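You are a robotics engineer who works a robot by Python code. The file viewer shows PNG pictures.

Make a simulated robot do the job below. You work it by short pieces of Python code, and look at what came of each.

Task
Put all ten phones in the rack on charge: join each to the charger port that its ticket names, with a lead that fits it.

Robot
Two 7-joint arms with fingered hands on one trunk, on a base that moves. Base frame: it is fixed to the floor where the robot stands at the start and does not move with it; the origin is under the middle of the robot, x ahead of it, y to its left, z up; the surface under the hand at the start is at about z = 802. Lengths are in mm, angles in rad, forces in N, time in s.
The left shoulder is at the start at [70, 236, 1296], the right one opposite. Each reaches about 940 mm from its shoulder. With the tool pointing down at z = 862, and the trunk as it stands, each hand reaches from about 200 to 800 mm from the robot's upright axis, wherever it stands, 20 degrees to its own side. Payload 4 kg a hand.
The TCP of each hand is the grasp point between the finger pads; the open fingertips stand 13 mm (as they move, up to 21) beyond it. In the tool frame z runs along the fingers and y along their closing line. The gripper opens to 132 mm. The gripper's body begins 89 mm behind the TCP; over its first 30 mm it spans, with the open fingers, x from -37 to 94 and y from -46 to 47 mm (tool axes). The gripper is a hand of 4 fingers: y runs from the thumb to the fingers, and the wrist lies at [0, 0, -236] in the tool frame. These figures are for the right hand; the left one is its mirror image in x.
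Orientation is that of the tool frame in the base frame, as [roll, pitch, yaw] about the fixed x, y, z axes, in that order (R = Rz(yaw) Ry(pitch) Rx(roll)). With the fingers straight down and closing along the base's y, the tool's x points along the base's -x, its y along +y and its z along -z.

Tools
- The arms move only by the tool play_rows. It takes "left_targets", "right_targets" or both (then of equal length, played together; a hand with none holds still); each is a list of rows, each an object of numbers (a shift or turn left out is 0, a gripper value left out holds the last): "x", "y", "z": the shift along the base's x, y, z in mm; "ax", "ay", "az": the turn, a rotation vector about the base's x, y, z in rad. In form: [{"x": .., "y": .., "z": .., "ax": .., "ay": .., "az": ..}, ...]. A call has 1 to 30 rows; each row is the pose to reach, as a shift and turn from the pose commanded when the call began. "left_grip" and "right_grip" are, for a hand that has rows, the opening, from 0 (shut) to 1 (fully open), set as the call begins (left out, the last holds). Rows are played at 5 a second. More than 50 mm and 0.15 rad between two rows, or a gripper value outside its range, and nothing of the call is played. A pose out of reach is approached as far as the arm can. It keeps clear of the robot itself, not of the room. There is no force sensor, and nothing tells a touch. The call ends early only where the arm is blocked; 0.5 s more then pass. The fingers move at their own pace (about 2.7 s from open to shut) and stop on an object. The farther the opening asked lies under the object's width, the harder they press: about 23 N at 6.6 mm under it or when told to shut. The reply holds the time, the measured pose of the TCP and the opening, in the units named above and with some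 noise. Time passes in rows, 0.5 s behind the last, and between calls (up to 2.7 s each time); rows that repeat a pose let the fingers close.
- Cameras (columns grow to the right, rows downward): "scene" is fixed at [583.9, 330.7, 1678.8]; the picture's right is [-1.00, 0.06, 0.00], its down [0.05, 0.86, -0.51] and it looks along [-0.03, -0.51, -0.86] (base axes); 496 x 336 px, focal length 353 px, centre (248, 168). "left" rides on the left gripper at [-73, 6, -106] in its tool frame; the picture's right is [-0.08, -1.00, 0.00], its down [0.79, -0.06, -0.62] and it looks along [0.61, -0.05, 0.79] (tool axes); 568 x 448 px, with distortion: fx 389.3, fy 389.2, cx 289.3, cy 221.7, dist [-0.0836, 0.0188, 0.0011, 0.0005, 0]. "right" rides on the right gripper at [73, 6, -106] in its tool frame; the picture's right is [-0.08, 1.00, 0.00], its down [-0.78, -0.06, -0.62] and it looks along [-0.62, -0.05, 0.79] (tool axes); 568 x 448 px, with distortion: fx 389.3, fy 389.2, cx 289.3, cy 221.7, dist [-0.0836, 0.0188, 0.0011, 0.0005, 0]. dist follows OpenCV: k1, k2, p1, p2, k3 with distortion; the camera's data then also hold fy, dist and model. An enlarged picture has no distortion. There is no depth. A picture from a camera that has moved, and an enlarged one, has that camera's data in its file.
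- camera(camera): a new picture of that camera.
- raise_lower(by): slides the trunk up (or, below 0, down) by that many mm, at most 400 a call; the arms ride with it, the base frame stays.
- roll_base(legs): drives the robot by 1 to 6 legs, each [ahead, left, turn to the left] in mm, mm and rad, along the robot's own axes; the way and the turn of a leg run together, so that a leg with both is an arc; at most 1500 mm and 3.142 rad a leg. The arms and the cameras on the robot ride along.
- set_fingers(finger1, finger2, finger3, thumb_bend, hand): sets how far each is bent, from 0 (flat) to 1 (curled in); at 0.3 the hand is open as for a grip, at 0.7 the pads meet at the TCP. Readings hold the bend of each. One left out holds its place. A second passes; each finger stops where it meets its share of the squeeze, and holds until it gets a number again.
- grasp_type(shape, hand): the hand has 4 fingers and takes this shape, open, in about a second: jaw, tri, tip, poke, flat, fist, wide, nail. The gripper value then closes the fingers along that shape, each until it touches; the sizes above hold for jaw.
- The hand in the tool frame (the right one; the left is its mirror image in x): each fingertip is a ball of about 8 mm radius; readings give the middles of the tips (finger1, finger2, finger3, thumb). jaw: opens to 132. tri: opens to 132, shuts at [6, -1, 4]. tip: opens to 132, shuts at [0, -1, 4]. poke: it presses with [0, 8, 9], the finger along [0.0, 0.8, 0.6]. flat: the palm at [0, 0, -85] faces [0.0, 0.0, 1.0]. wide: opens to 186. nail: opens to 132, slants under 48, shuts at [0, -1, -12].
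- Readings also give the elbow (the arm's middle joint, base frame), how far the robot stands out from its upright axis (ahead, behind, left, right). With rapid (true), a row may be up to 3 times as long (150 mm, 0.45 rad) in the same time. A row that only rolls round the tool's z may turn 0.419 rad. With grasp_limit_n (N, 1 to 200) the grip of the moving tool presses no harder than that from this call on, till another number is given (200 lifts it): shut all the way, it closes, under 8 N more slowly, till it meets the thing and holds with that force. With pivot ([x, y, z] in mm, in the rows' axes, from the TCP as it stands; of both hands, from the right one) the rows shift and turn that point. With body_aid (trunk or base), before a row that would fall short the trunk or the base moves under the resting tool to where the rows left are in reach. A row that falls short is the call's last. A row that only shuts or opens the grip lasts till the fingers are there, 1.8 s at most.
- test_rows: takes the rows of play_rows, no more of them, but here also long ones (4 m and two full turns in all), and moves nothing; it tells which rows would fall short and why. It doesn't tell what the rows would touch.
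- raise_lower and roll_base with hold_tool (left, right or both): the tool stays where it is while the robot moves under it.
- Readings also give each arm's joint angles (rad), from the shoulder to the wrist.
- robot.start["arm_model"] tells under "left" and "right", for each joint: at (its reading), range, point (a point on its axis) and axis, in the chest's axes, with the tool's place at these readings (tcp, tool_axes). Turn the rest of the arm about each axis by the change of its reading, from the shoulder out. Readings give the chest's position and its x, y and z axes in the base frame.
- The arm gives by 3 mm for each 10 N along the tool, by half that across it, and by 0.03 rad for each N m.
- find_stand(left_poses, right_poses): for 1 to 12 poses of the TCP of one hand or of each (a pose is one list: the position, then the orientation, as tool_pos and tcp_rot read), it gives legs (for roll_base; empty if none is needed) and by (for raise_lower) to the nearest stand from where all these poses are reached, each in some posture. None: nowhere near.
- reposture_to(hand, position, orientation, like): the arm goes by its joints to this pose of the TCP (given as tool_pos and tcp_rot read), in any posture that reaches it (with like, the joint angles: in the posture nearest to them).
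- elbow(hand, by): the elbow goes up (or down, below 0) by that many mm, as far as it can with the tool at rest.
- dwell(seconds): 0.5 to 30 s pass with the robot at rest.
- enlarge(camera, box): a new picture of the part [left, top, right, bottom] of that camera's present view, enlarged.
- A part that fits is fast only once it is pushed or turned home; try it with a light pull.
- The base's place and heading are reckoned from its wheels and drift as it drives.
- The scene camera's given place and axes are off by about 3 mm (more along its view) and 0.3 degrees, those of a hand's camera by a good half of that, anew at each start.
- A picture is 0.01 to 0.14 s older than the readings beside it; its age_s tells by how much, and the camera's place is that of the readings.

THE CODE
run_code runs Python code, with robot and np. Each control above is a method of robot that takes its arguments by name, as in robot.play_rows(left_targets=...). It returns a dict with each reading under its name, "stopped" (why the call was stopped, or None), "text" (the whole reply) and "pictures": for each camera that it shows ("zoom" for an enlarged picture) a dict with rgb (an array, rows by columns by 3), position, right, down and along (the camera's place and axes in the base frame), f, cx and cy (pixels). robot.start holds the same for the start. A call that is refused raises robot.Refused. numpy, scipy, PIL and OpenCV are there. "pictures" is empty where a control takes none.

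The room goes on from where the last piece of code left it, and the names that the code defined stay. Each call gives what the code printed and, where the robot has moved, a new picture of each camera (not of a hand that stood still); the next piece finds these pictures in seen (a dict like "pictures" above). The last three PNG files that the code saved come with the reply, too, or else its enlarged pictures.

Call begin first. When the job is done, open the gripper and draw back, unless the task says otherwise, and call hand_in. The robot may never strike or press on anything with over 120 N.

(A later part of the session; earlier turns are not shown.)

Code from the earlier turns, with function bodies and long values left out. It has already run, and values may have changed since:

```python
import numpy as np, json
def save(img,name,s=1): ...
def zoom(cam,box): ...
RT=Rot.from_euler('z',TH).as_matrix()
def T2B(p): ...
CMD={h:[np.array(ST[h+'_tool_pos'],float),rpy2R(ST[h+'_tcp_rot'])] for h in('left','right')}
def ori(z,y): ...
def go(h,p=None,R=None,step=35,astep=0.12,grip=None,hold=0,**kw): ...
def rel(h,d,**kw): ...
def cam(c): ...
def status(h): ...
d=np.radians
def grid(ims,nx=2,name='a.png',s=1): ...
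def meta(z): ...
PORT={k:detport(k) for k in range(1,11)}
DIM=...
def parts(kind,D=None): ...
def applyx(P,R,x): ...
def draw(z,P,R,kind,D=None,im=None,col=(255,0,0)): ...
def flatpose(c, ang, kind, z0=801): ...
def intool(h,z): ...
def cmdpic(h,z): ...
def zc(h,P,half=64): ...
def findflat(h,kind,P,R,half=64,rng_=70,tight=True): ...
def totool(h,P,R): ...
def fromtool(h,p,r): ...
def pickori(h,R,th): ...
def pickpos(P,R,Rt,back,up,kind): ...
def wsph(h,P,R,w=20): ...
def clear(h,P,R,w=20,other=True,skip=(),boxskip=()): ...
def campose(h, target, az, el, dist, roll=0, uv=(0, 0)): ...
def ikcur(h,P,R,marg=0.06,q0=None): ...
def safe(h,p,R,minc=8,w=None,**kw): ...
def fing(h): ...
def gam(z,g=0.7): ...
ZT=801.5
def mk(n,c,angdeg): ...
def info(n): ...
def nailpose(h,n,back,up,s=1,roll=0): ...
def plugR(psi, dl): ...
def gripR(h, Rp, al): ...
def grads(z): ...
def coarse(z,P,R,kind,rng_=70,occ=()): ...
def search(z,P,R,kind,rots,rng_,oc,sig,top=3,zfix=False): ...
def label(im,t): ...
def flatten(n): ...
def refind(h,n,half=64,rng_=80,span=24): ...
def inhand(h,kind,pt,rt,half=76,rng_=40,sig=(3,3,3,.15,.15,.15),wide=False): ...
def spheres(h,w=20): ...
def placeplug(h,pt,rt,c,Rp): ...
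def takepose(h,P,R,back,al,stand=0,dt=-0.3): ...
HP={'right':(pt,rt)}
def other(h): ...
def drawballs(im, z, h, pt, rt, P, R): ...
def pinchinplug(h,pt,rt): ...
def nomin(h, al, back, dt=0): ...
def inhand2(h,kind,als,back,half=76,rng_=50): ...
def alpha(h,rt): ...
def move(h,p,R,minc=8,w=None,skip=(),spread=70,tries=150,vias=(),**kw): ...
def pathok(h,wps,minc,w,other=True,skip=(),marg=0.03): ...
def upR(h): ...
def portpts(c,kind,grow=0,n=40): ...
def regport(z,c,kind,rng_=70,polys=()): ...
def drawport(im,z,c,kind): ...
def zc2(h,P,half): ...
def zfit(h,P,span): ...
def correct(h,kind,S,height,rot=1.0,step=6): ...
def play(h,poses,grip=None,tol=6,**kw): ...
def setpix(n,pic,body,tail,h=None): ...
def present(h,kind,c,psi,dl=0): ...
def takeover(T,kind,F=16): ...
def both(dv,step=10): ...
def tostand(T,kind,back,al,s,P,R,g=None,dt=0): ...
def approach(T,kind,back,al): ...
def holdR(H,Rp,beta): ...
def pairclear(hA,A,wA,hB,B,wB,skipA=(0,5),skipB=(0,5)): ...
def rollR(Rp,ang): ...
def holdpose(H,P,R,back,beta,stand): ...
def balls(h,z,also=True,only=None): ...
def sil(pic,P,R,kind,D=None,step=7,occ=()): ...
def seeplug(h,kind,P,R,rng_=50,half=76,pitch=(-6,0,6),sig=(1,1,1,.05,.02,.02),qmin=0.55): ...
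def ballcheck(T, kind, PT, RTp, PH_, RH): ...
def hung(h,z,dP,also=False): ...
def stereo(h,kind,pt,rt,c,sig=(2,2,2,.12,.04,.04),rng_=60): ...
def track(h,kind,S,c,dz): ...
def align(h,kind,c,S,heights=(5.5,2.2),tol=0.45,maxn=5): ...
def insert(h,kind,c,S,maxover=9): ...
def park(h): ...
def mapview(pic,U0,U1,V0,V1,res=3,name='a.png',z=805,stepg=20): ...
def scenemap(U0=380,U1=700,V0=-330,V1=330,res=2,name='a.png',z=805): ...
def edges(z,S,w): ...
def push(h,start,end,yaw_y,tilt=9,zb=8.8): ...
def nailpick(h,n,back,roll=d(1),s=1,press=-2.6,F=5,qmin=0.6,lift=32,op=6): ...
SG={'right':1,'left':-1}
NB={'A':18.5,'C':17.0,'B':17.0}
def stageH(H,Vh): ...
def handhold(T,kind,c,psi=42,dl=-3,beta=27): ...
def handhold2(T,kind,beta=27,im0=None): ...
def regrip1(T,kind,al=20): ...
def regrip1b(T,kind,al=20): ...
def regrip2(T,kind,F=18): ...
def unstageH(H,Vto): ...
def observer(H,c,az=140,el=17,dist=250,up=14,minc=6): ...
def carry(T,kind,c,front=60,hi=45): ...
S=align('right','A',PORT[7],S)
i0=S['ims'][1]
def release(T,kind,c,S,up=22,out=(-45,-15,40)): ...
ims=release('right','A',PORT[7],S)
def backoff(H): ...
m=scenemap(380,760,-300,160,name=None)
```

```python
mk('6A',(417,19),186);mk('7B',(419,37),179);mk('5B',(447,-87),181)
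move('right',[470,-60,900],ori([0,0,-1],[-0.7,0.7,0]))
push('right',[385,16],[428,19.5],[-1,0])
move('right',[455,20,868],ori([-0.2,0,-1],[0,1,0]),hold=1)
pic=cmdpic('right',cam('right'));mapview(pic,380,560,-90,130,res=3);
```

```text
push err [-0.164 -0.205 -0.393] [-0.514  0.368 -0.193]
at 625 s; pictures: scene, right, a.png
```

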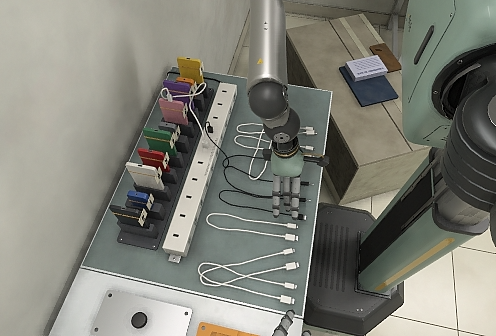

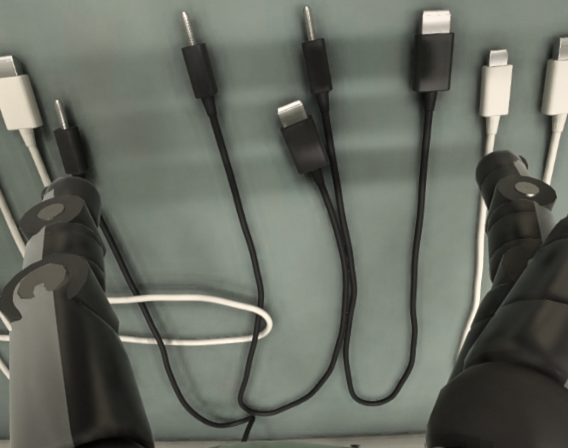

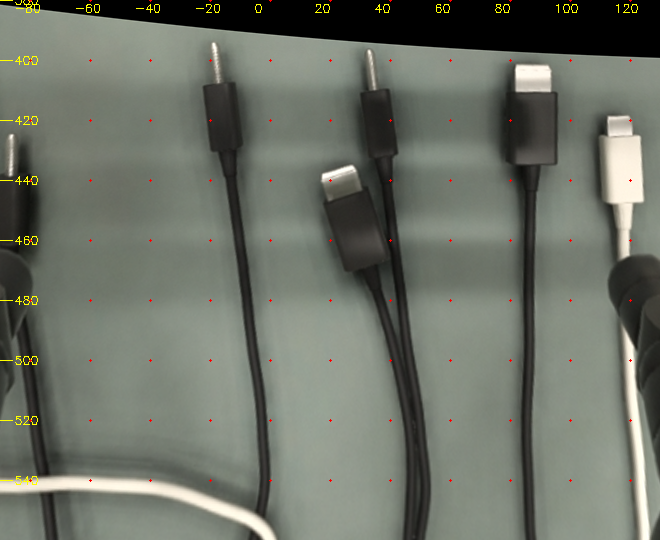

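```python
import inspect
names=[k for k,v in globals().items() if callable(v) and getattr(v,'__module__',None) in (None,'__main__',__name__) and hasattr(v,'__code__')]
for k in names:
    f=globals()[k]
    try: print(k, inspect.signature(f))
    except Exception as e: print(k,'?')
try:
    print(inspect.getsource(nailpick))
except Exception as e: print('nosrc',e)
status()
```

```text
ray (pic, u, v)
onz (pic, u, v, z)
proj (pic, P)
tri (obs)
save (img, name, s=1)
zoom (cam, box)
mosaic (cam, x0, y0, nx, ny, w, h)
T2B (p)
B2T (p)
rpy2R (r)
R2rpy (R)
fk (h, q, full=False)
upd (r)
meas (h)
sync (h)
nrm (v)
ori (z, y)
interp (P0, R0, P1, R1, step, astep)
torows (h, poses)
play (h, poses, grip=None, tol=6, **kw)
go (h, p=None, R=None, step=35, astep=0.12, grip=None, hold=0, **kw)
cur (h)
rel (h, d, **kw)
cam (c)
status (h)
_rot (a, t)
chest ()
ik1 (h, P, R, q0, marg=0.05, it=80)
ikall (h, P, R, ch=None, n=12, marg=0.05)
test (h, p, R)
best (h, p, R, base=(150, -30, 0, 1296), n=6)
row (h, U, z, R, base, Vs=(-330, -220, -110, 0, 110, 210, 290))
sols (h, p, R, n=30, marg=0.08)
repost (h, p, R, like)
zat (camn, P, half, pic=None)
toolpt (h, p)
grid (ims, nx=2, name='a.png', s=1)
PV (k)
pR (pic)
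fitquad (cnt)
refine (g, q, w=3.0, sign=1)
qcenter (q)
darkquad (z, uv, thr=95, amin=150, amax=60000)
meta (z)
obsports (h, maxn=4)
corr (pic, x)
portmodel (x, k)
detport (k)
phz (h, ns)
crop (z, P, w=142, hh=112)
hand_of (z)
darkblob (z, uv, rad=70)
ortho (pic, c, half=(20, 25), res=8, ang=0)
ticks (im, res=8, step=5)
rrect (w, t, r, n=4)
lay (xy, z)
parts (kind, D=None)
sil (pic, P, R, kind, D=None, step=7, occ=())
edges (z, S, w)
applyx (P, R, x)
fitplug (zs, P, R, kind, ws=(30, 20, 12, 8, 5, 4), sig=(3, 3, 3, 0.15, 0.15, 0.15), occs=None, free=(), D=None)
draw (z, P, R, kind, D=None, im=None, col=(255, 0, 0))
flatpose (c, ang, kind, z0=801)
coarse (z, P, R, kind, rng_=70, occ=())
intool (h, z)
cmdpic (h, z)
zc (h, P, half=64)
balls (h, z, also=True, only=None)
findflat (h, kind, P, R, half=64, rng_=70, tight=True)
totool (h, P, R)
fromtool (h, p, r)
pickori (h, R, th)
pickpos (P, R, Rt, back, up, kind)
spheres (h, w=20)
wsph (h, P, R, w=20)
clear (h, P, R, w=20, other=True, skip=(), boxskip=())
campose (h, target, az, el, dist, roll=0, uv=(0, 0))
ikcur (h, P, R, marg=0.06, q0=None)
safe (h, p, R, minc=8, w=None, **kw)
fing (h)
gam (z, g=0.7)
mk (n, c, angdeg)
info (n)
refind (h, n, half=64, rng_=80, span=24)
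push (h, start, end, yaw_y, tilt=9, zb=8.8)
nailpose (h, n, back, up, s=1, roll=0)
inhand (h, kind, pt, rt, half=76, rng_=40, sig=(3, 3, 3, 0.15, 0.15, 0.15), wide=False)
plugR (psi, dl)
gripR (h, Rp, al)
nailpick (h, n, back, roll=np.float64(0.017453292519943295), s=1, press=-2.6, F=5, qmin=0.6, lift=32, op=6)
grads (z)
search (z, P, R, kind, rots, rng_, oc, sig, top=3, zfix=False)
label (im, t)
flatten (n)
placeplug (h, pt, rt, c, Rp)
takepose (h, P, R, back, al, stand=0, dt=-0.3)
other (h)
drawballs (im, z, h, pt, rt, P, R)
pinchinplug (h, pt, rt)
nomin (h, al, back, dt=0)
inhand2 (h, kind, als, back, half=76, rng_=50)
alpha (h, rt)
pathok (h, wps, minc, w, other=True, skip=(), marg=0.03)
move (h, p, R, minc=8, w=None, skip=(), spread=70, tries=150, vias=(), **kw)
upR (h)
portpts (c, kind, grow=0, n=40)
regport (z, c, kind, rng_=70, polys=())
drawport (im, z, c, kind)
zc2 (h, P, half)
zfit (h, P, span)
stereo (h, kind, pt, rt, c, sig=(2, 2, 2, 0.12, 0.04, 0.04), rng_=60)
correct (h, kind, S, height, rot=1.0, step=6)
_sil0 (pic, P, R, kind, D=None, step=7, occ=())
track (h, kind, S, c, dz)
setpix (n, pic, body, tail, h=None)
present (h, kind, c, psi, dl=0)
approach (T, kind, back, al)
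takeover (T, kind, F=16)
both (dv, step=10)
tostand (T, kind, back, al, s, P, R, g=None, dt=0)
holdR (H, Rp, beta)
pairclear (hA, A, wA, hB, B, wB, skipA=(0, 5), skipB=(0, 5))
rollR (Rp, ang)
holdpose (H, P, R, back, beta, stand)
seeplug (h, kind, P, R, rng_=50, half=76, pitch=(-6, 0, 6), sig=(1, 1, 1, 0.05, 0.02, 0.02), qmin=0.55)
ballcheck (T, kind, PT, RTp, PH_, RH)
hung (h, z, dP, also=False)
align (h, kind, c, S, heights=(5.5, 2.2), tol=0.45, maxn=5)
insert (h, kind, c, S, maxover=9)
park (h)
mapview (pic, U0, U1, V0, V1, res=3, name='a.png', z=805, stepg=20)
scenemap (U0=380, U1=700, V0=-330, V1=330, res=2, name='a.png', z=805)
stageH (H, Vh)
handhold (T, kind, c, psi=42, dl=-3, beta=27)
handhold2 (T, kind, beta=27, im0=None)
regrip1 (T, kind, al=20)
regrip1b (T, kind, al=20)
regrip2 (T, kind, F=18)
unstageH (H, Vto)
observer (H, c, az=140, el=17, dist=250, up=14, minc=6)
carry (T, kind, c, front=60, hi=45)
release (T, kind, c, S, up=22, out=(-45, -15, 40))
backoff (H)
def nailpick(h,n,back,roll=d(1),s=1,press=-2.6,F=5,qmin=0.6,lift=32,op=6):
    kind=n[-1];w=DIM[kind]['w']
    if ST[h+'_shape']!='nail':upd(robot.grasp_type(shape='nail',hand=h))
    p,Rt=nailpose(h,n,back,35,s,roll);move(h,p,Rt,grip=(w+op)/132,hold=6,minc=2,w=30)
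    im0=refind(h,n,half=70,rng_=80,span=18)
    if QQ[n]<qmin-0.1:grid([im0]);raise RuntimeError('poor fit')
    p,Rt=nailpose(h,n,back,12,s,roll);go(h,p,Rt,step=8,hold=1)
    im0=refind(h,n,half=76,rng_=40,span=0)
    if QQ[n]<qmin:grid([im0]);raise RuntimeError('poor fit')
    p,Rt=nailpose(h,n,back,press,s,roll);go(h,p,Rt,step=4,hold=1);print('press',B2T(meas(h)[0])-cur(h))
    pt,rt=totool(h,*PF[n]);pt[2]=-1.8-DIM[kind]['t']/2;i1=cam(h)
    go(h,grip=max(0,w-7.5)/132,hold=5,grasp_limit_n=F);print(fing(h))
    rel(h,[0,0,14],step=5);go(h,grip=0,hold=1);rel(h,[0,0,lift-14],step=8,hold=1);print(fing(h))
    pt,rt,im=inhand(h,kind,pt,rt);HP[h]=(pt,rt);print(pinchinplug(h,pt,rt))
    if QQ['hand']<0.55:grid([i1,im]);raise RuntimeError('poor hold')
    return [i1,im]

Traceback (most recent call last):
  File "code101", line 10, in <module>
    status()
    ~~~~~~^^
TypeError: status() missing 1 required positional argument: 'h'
at 625 s; pictures: none, as the robot has not moved
```

```python
status('right');status('left')
scenemap(380,760,-330,330,res=2,name='a.png')
save(cam('right'),'b.png',1.5)
save(cam('scene'),'c.png',2)
```

```text
right T [454.108  20.321 868.6  ] cmd [455.  20. 868.] z [-0.199  0.002 -0.98 ] y [0.006 1.    0.001] w 131.6 q [1.248, 0.059, -1.937, 1.81, -1.232, -0.211, 1.742] elb [ 579.928 -241.778 1259.7  ]
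left T [465.94  453.724 958.5  ] cmd [470. 452. 960.] z [ 0.195 -0.194 -0.961] y [-0.606 -0.795  0.038] w 58.7 q [1.307, 1.929, -1.847, 2.173, -0.85, -0.047, -0.501] elb [ 158.279  553.194 1401.7  ]
at 625 s; pictures: a.png, b.png, c.png
```

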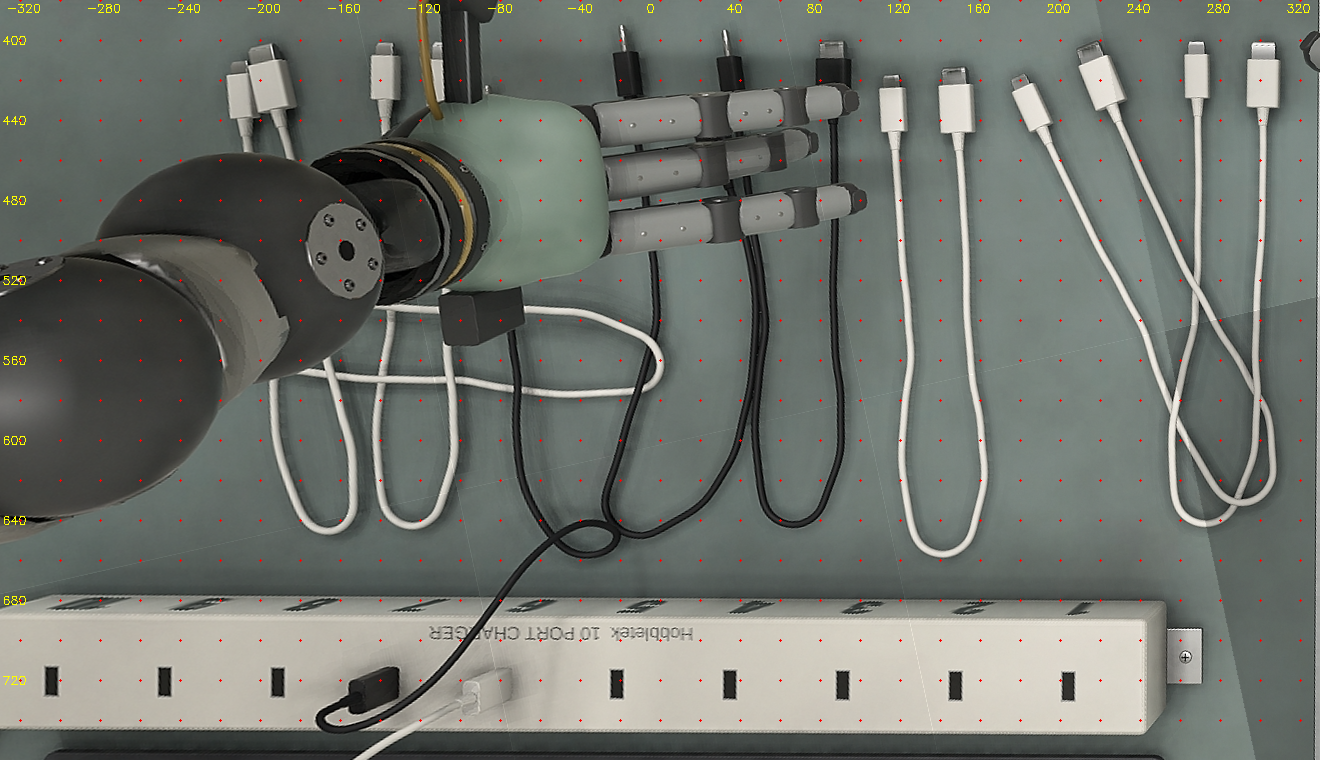

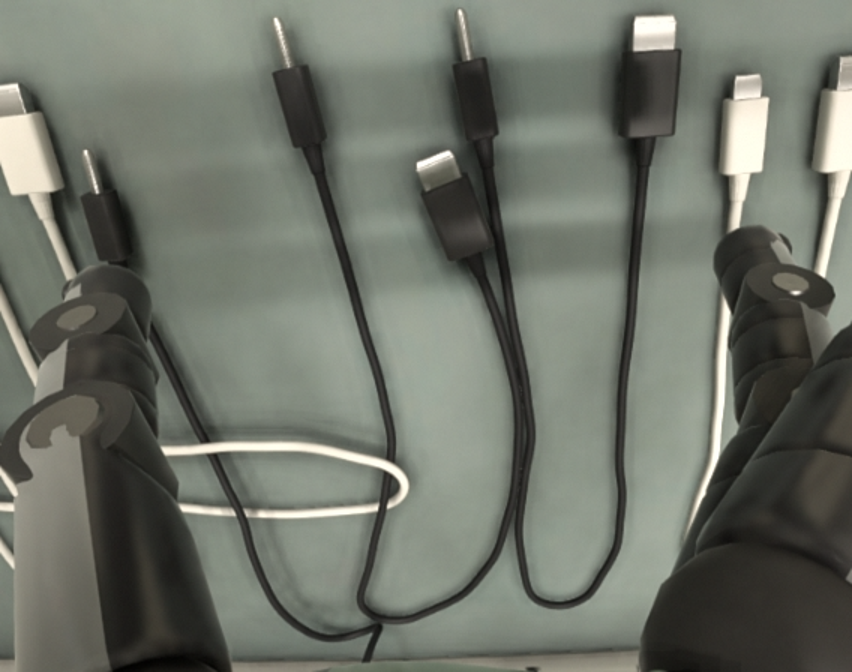

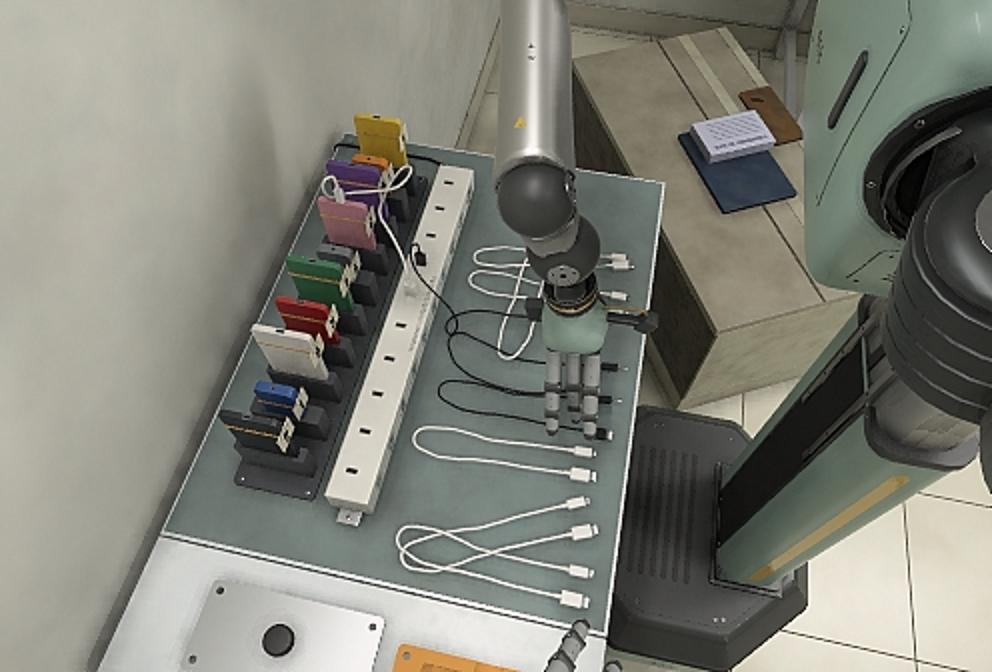

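```python
push('right',[423,19],[425,56],[0,1])
move('right',[455,20,868],ori([-0.2,0,-1],[0,1,0]),hold=1)
pic=cmdpic('right',cam('right'))
mapview(pic,390,600,-130,150,res=4)
```

```text
push err [-1.832  0.532  0.007] [-0.345 -0.553 -0.293]
at 632 s; pictures: scene, a.png
```

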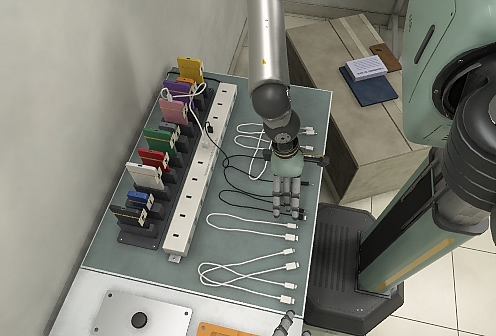

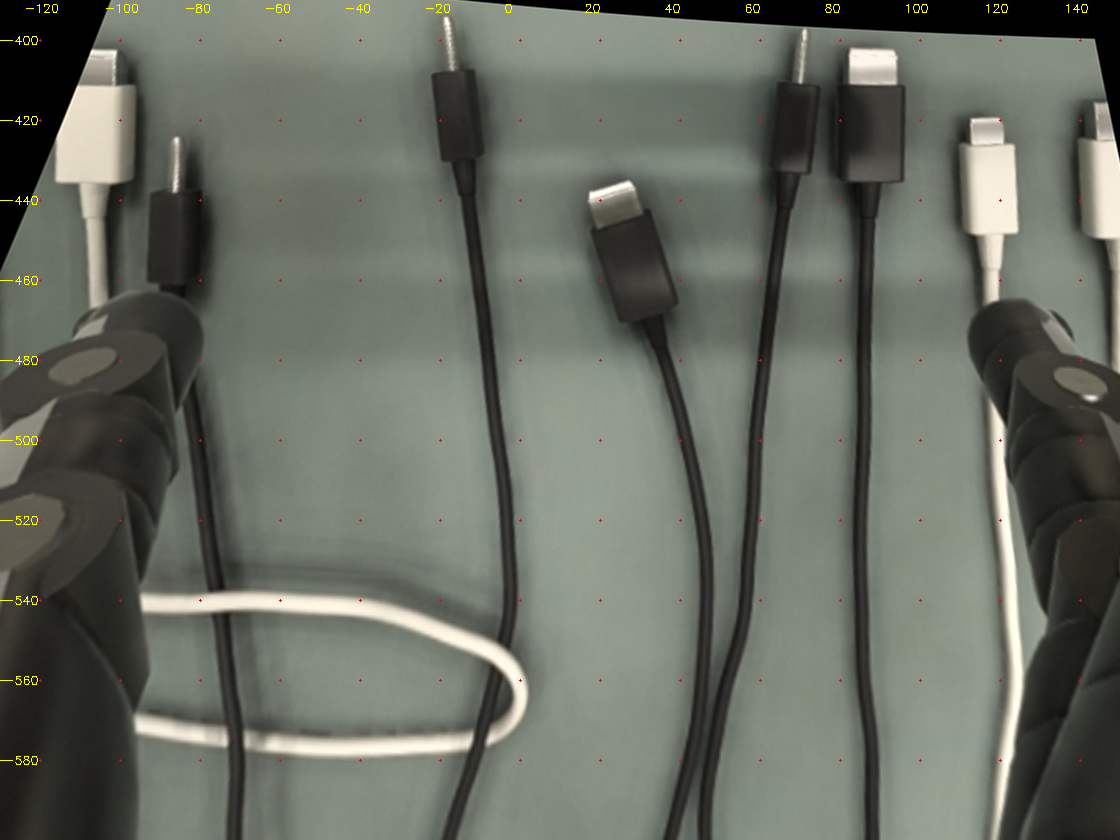

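```python
mk('6A',(456,28.5),198)
grid(nailpick('right','6A',NB['A']))
```

```text
6A c=[455.966  28.618 805.024] ang=197.8 q 0.73
6A c=[455.09   28.483 805.029] ang=197.3 q 0.72
press [ 0.416 -1.08   1.288]
f[0.2, 12.8, -11.5] t[0.1, -16.9, -13.6] s[-23.9, 94.0, -4.0] w12.4 b[0.08, 0.72, 0.08, 0.55]
f[0.2, 12.8, -11.5] t[0.1, -16.9, -13.6] s[-23.7, 88.9, -1.2] w12.4 b[0.12, 0.72, 0.14, 0.55]
inhand [17.541 -0.92  -4.889] a [ 1.    -0.006  0.007] w [-0.006 -0.999  0.05 ] q 0.70
[array([-13.93 ,   5.795, -17.465]), array([ 15.628,   9.379, -17.414])]
at 642 s; pictures: scene, right, a.png
```

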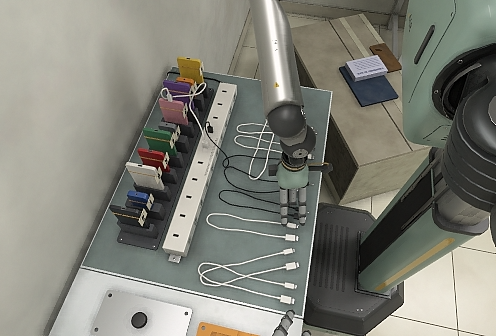

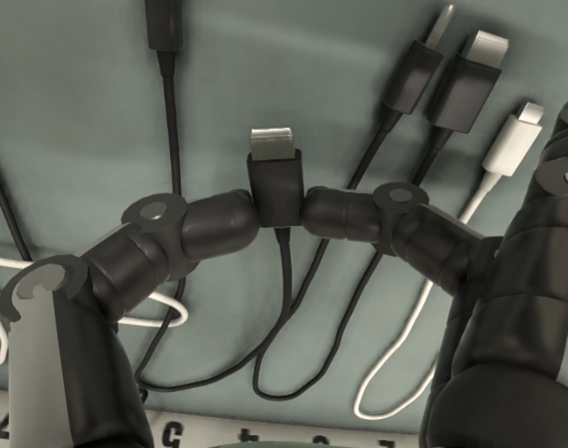

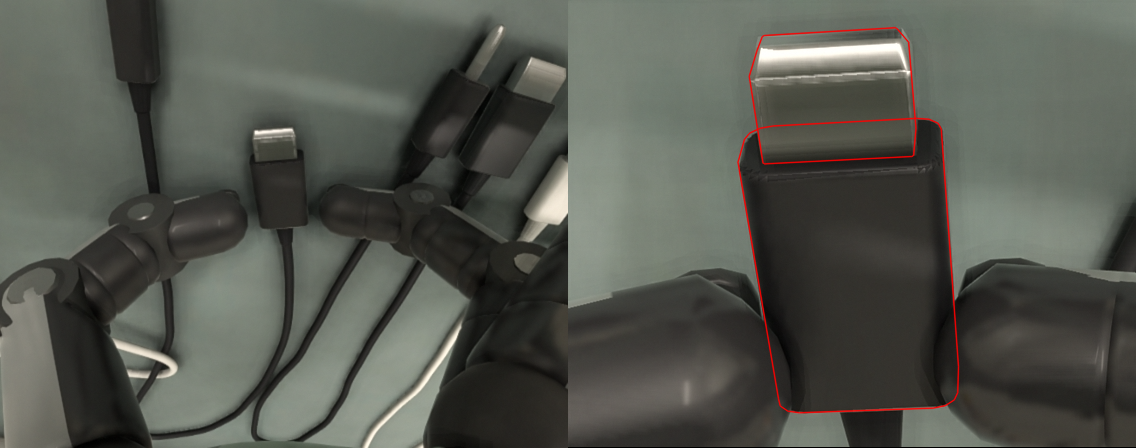

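```python
grid(handhold('right','A',[510,-70,945]))
```

```text
inhand [17.29  -1.102 -4.934] a [ 0.999 -0.01  -0.03 ] w [-0.008 -0.998  0.067] q 0.73
see left shift(w,t,a) [0.302 2.168 0.887] turn [-1.5  0.   0.5] depth -0.1 q 0.69 pinch [-10.11   -2.169  13.37 ]
see left shift(w,t,a) [ 0.241  0.472 -0.142] turn [-0.1  0.3  0.7] depth 0.3 q 0.72 pinch [-0.562 -0.156 -4.304]
at 655 s; pictures: scene, right, left, a.png
```

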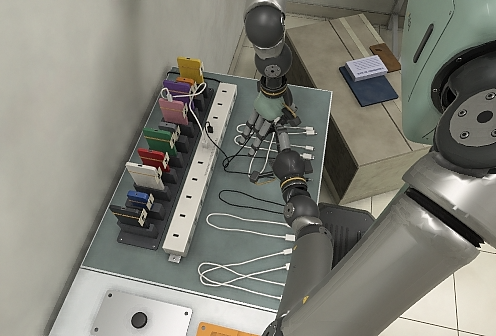

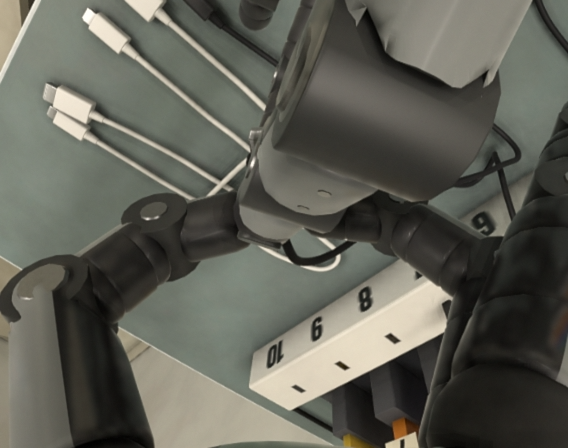

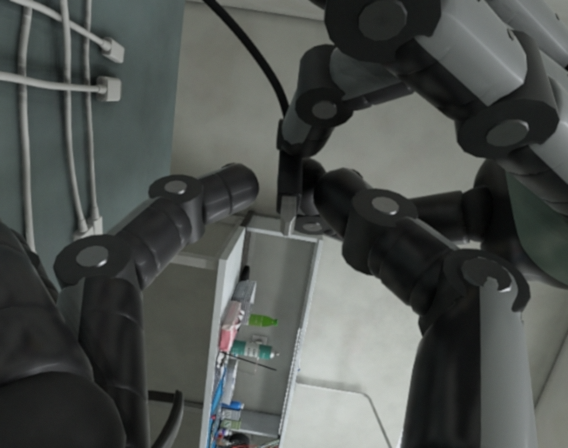

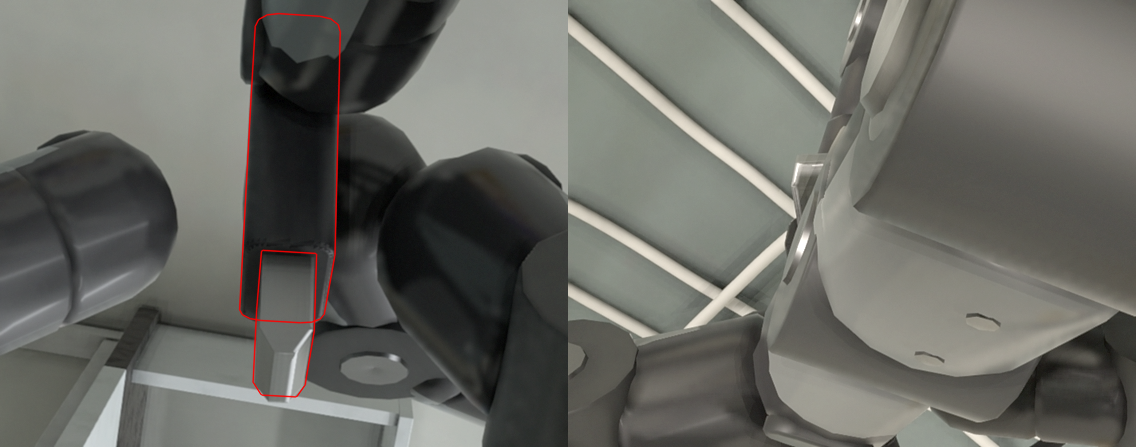

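```python
grid(regrip1('right','A',al=20))
```

```text
H f[0.0, 9.0, 5.0] t[-0.2, -10.5, 2.5] s[23.6, 84.1, 1.2] w3.9 b[0.24, 0.7, 0.18, 0.68]
H sees 0.83 [ 2.832 -1.18  -0.065] [2.8 9.  0.1]
T sees 0.92 [-3.295  0.475  1.916] [-0.2 -8.9  0. ]
see right shift(w,t,a) [-0.376 -0.234  0.211] turn [-0.  -0.3  0.1] depth 0.3 q 0.93 pinch [ -0.067   0.204 -16.032]
ballcheck (score,along ray,t) [[0.98, 1.8, -1.37], [0.72, -2.4, 2.37]]
  off [-0.348  1.216 -0.845]
see right shift(w,t,a) [ 0.598 -0.453  0.524] turn [-0.  -0.3  0.1] depth 0.7 q 0.88 pinch [ -1.172   0.846 -17.039]
ballcheck (score,along ray,t) [[0.96, 0.6, -0.18], [0.72, -2.4, 2.59]]
  off [0.678 0.015 0.165]
at 674 s; pictures: scene, right, left, a.png
```

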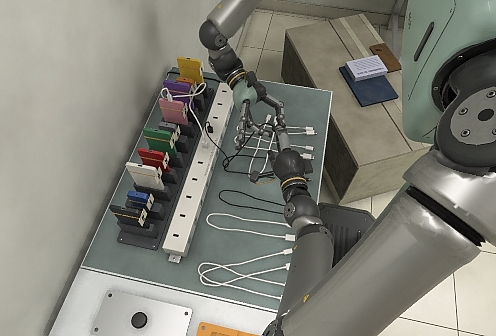

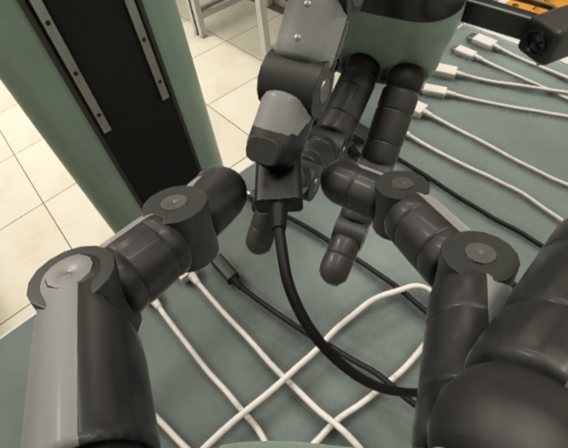

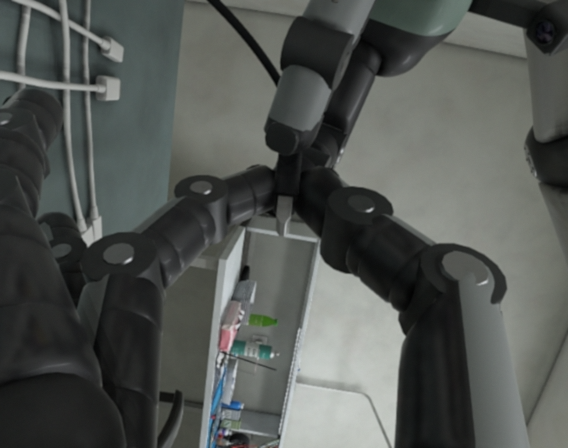

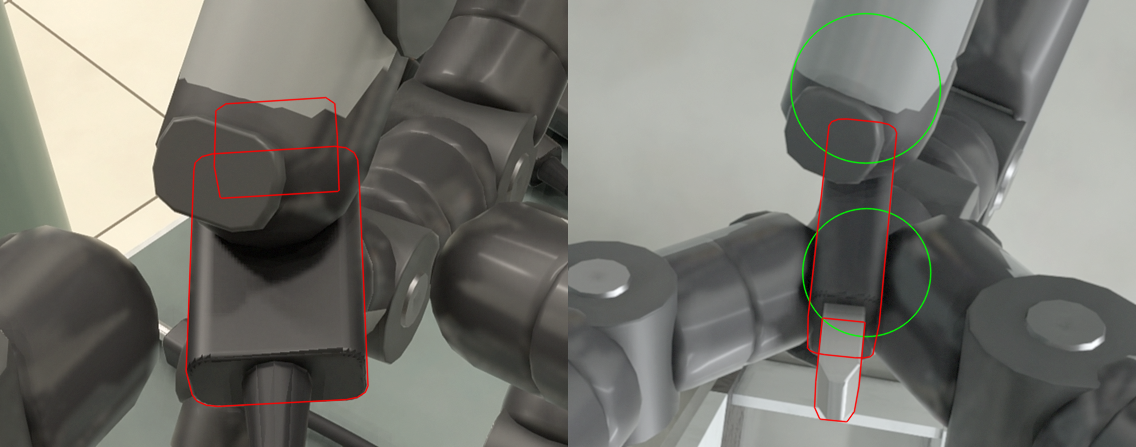

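```python
grid(regrip2('right','A'))
```

```text
T f[0.4, 11.9, 4.9] t[-0.2, -15.9, 3.6] s[-22.7, 79.5, 3.3] w10.6 b[0.26, 0.68, 0.24, 0.66]
see left shift(w,t,a) [-0.659  0.421 -1.861] turn [-1.3 -0.4  0.2] depth 0.2 q 0.82 pinch [-18.903   1.291  21.012]
see right shift(w,t,a) [ 0.044 -1.342 -0.252] turn [ 1.8  1.7 -0.3] depth 0.9 q 0.78 pinch [  1.307   0.881 -16.359]
alpha 19.56680937858656
at 680 s; pictures: scene, right, left, a.png
```

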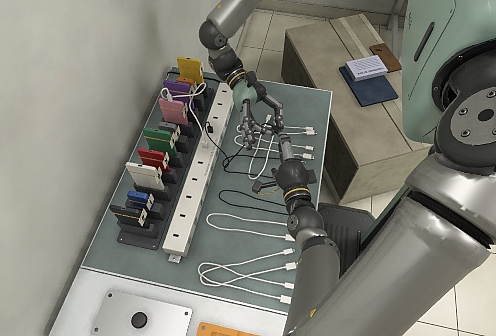

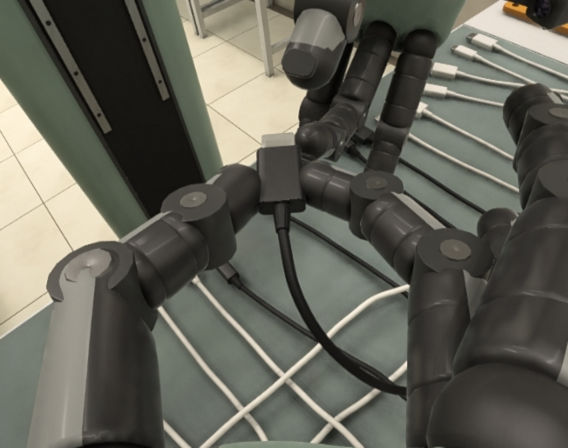

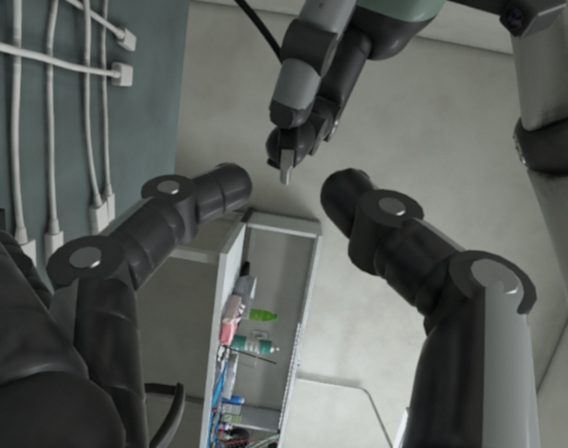

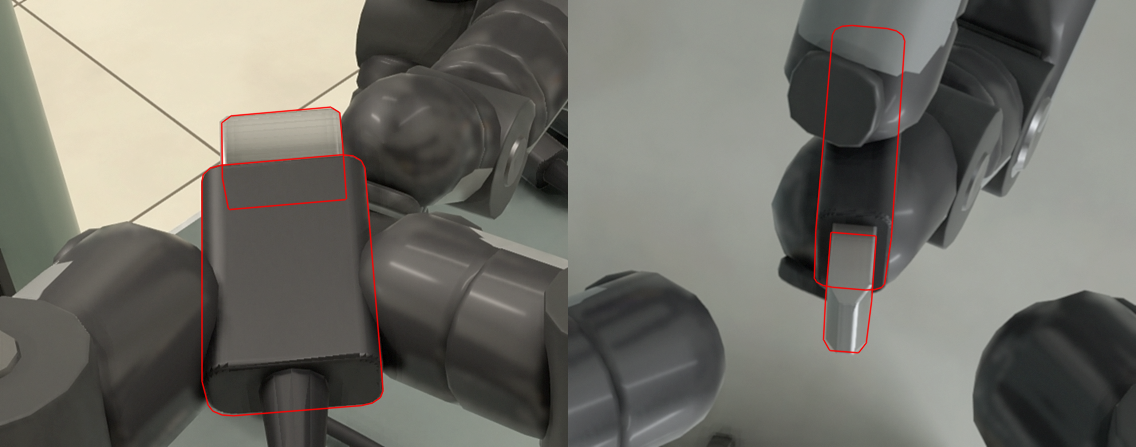

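```python
c=np.array(PORT[8]);unstageH('left',c[1]);carry('right','A',c);observer('left',c)
S=stereo('right','A',*HP['right'],c);grid(S['ims'])
```

```text
clear (np.float64(4.3), 't_purple', 7)
tip-port [ 0.344 -3.249  9.903] turn(U,V,Z) [1.5 1.3 0.8] q 0.72 [0.84 0.97 0.61 1.  ] [0.12, 0.12]
at 700 s; pictures: scene, right, left, a.png
```

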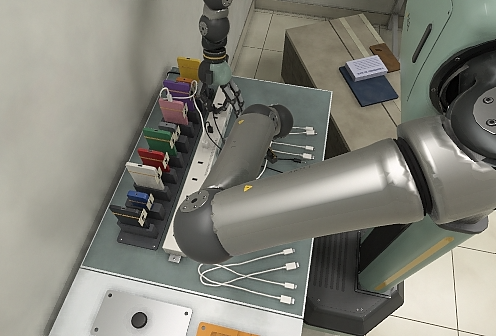

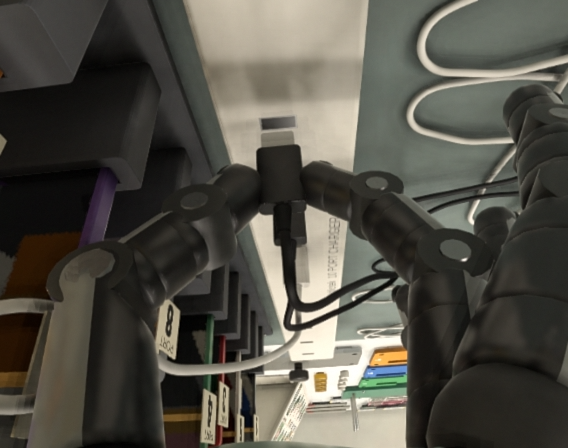

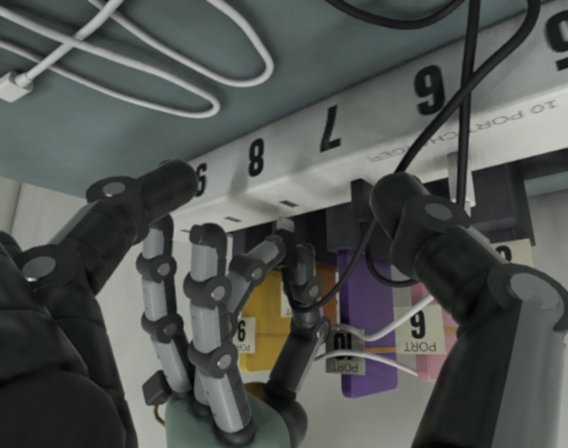

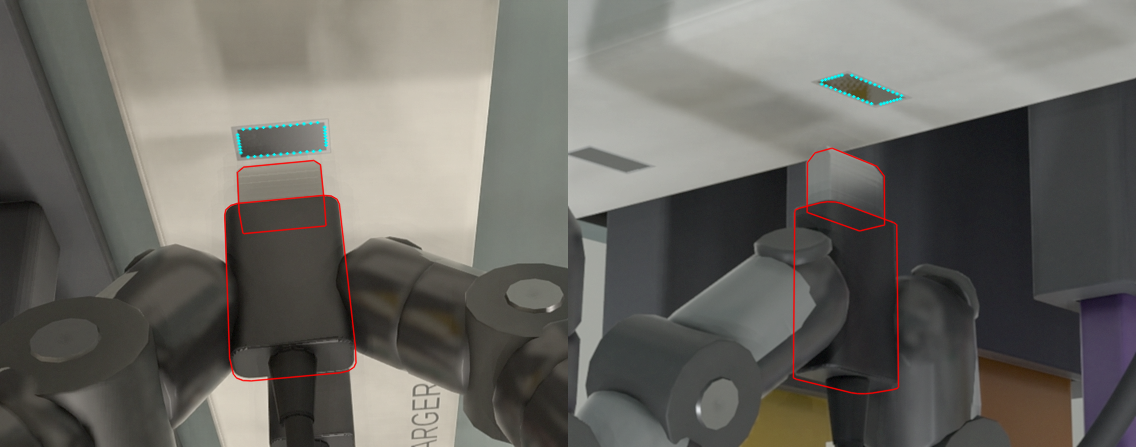

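```python
S=align('right','A',c,S);ims=insert('right','A',c,S);grid(S['ims']+[ims[0],ims[-1]])
```

```text
tip-port [0.235 0.221 5.949] turn(U,V,Z) [0.4 0.4 0.9] q 0.70 [0.8  0.97 0.71 1.  ] [0.13, 0.13]
tip-port [-0.578 -0.357  1.939] turn(U,V,Z) [-0.1 -0.2  0.1] q 0.70 [0.77 0.58 0.69 0.74] [0.01, 0.01]
tip-port [0.175 0.959 3.017] turn(U,V,Z) [-0.2 -0.4  0.2] q 0.72 [0.8  0.68 0.66 0.82] [0.02, 0.02]
tip-port [0.25  0.065 1.931] turn(U,V,Z) [-0.1 -0.4  0.3] q 0.75 [0.79 0.61 0.71 0.74] [0.04, 0.04]
gap [0.004 0.035 8.062] tilt [-0.1  1.2] q 0.62 give [-0.322 -0.87   1.253] 11.0
gap [0.051 0.124 6.939] tilt [-0.   0.3] q 0.69 give [ 1.062 -0.127  2.353] 10.9
gap [0.076 0.221 6.023] tilt [-0.1 -0.7] q 0.64 give [-0.221  0.764  2.953] 11.0
gap [0.062 0.165 4.673] tilt [-0.  -0.4] q 0.63 give [0.666 0.179 3.853] 11.2
gap [0.072 0.183 3.793] tilt [ 0.1 -1.3] q 0.60 give [-0.175 -0.157  6.053] 11.2
gap [-0.037 -0.099 -0.028] tilt [-0.  -0.2] q 0.51 give [-0.438 -0.048  4.153] 11.3
gap [ 0.009  0.032 -0.364] tilt [-0.1 -1. ] q 0.49 give [0.181 1.471 5.053] 11.5
cmd gap -7.3999999999999995 lat [ 0.    -0.024]
at 708 s; pictures: scene, right, a.png
```

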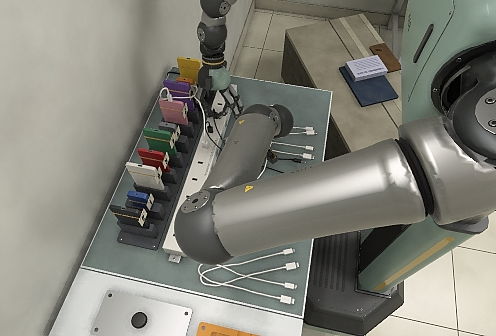

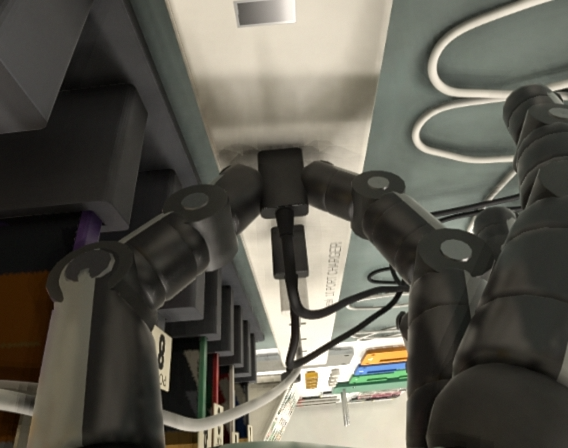

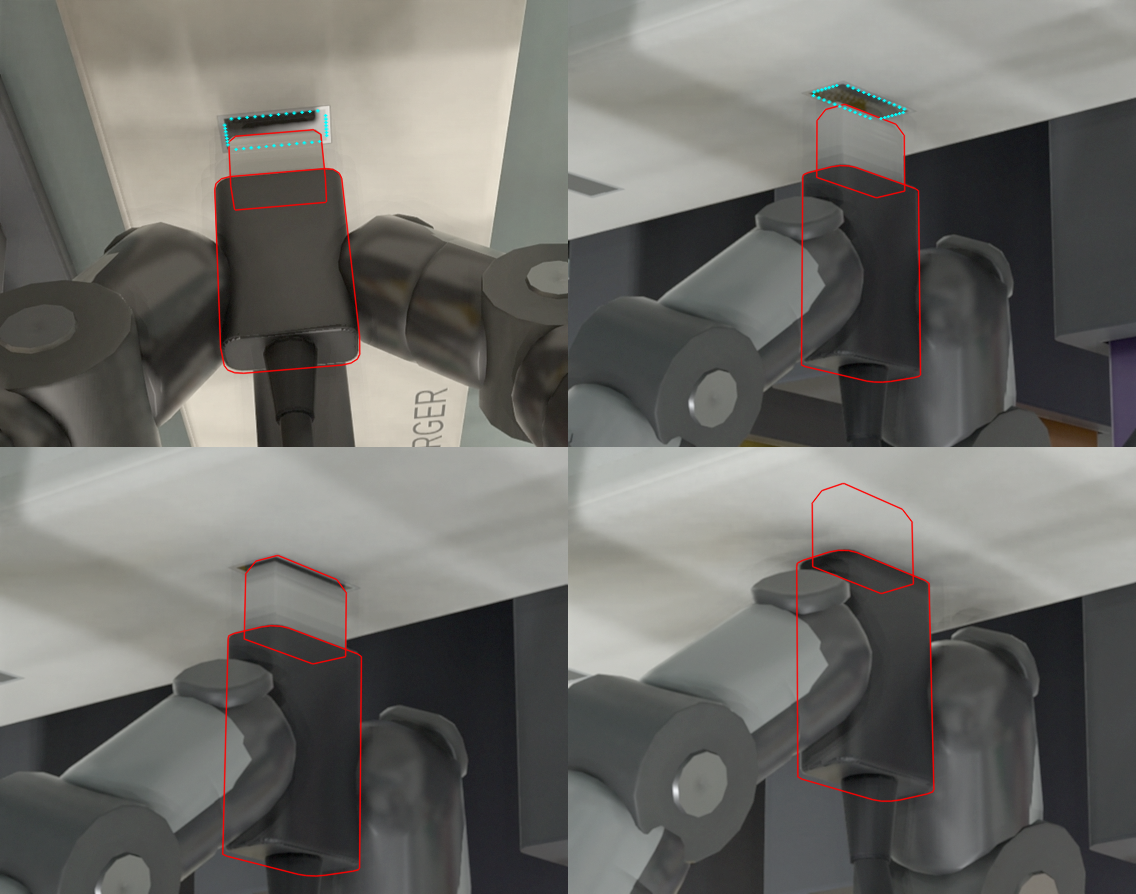

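```python
ims=release('right','A',c,S);backoff('left');grid(ims,name='b.png')
park('left')
move('right',[560,-330,990],ori([0,0.3,-1],[-1,0.4,0]))
_=scenemap(380,760,-330,170,res=2.5)
```

```text
at 723 s; pictures: scene, right, left, b.png, a.png
```

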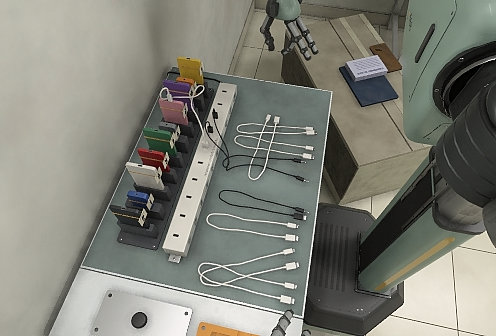

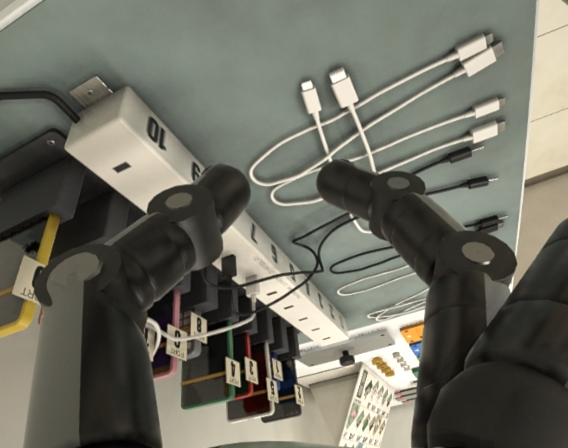

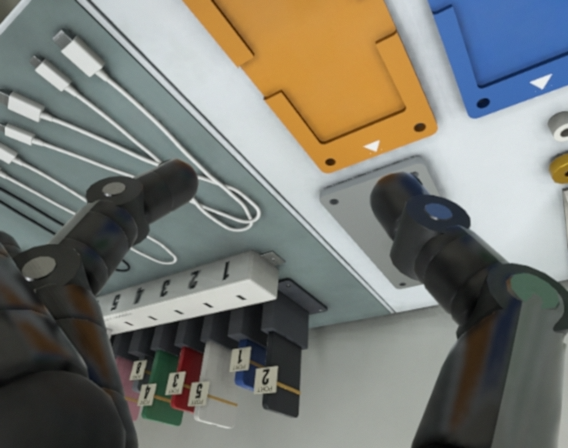

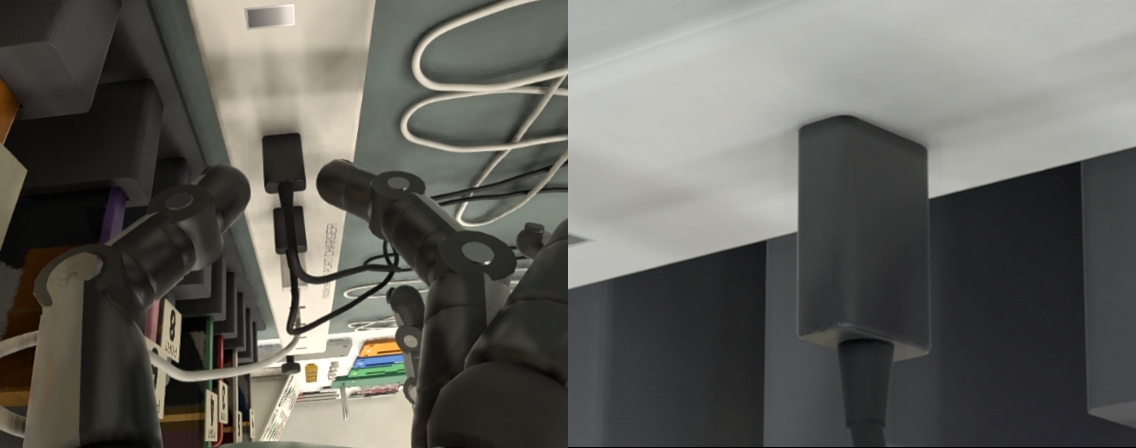

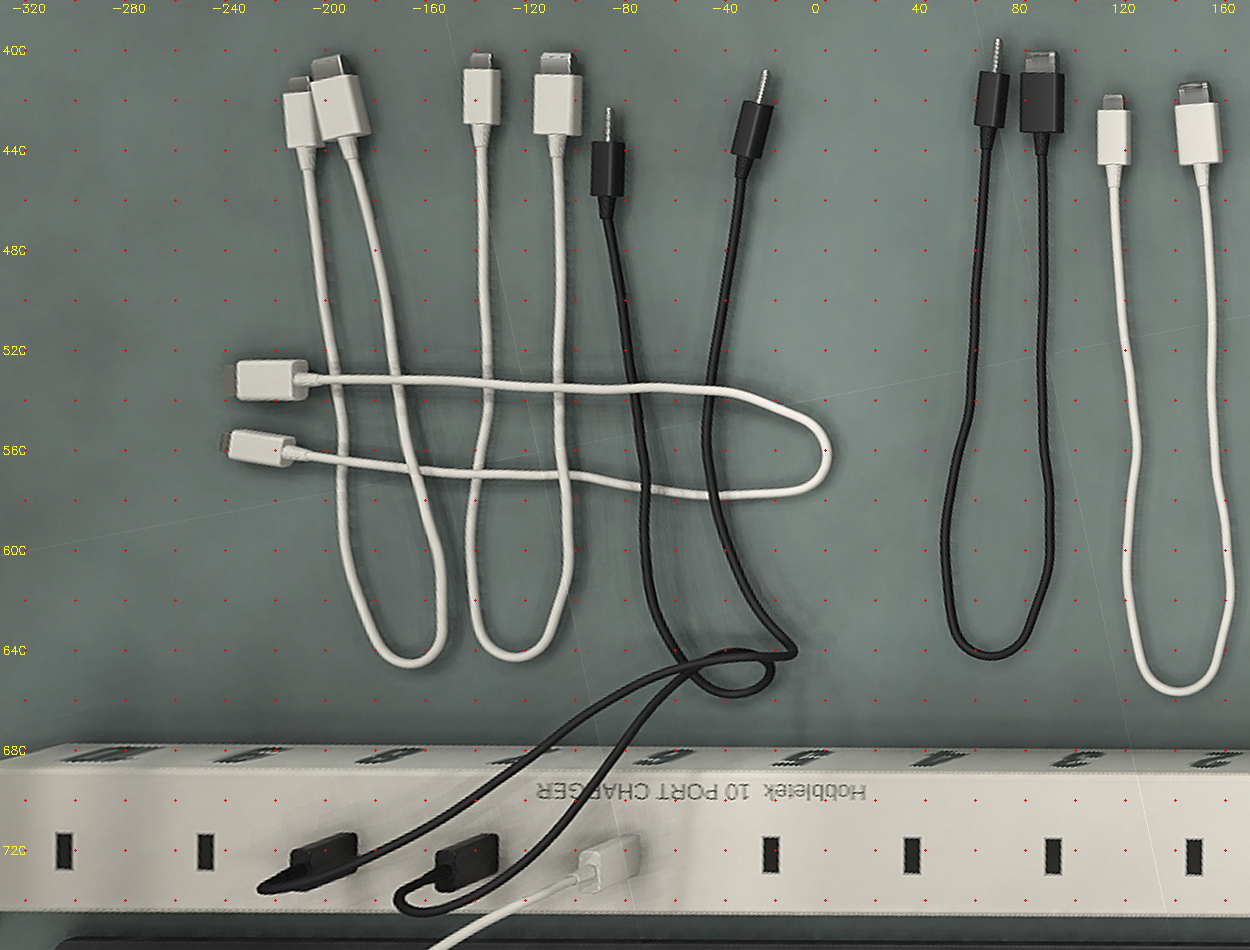

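```python
y=np.array([0,1.,0]);Rp=ori(-y*np.sin(d(9))+np.array([0,0,-np.cos(d(9))]),y)
off=RT.T@Rp@[0,74.5,5]
move('right',np.r_[548,-204,ZT+45]-off,Rp,grip=1,hold=4,w=132,minc=5)
pic=cmdpic('right',cam('right'))
mapview(pic,470,620,-280,-140,res=6,stepg=10)
```

```text
at 726 s; pictures: scene, right, a.png
```

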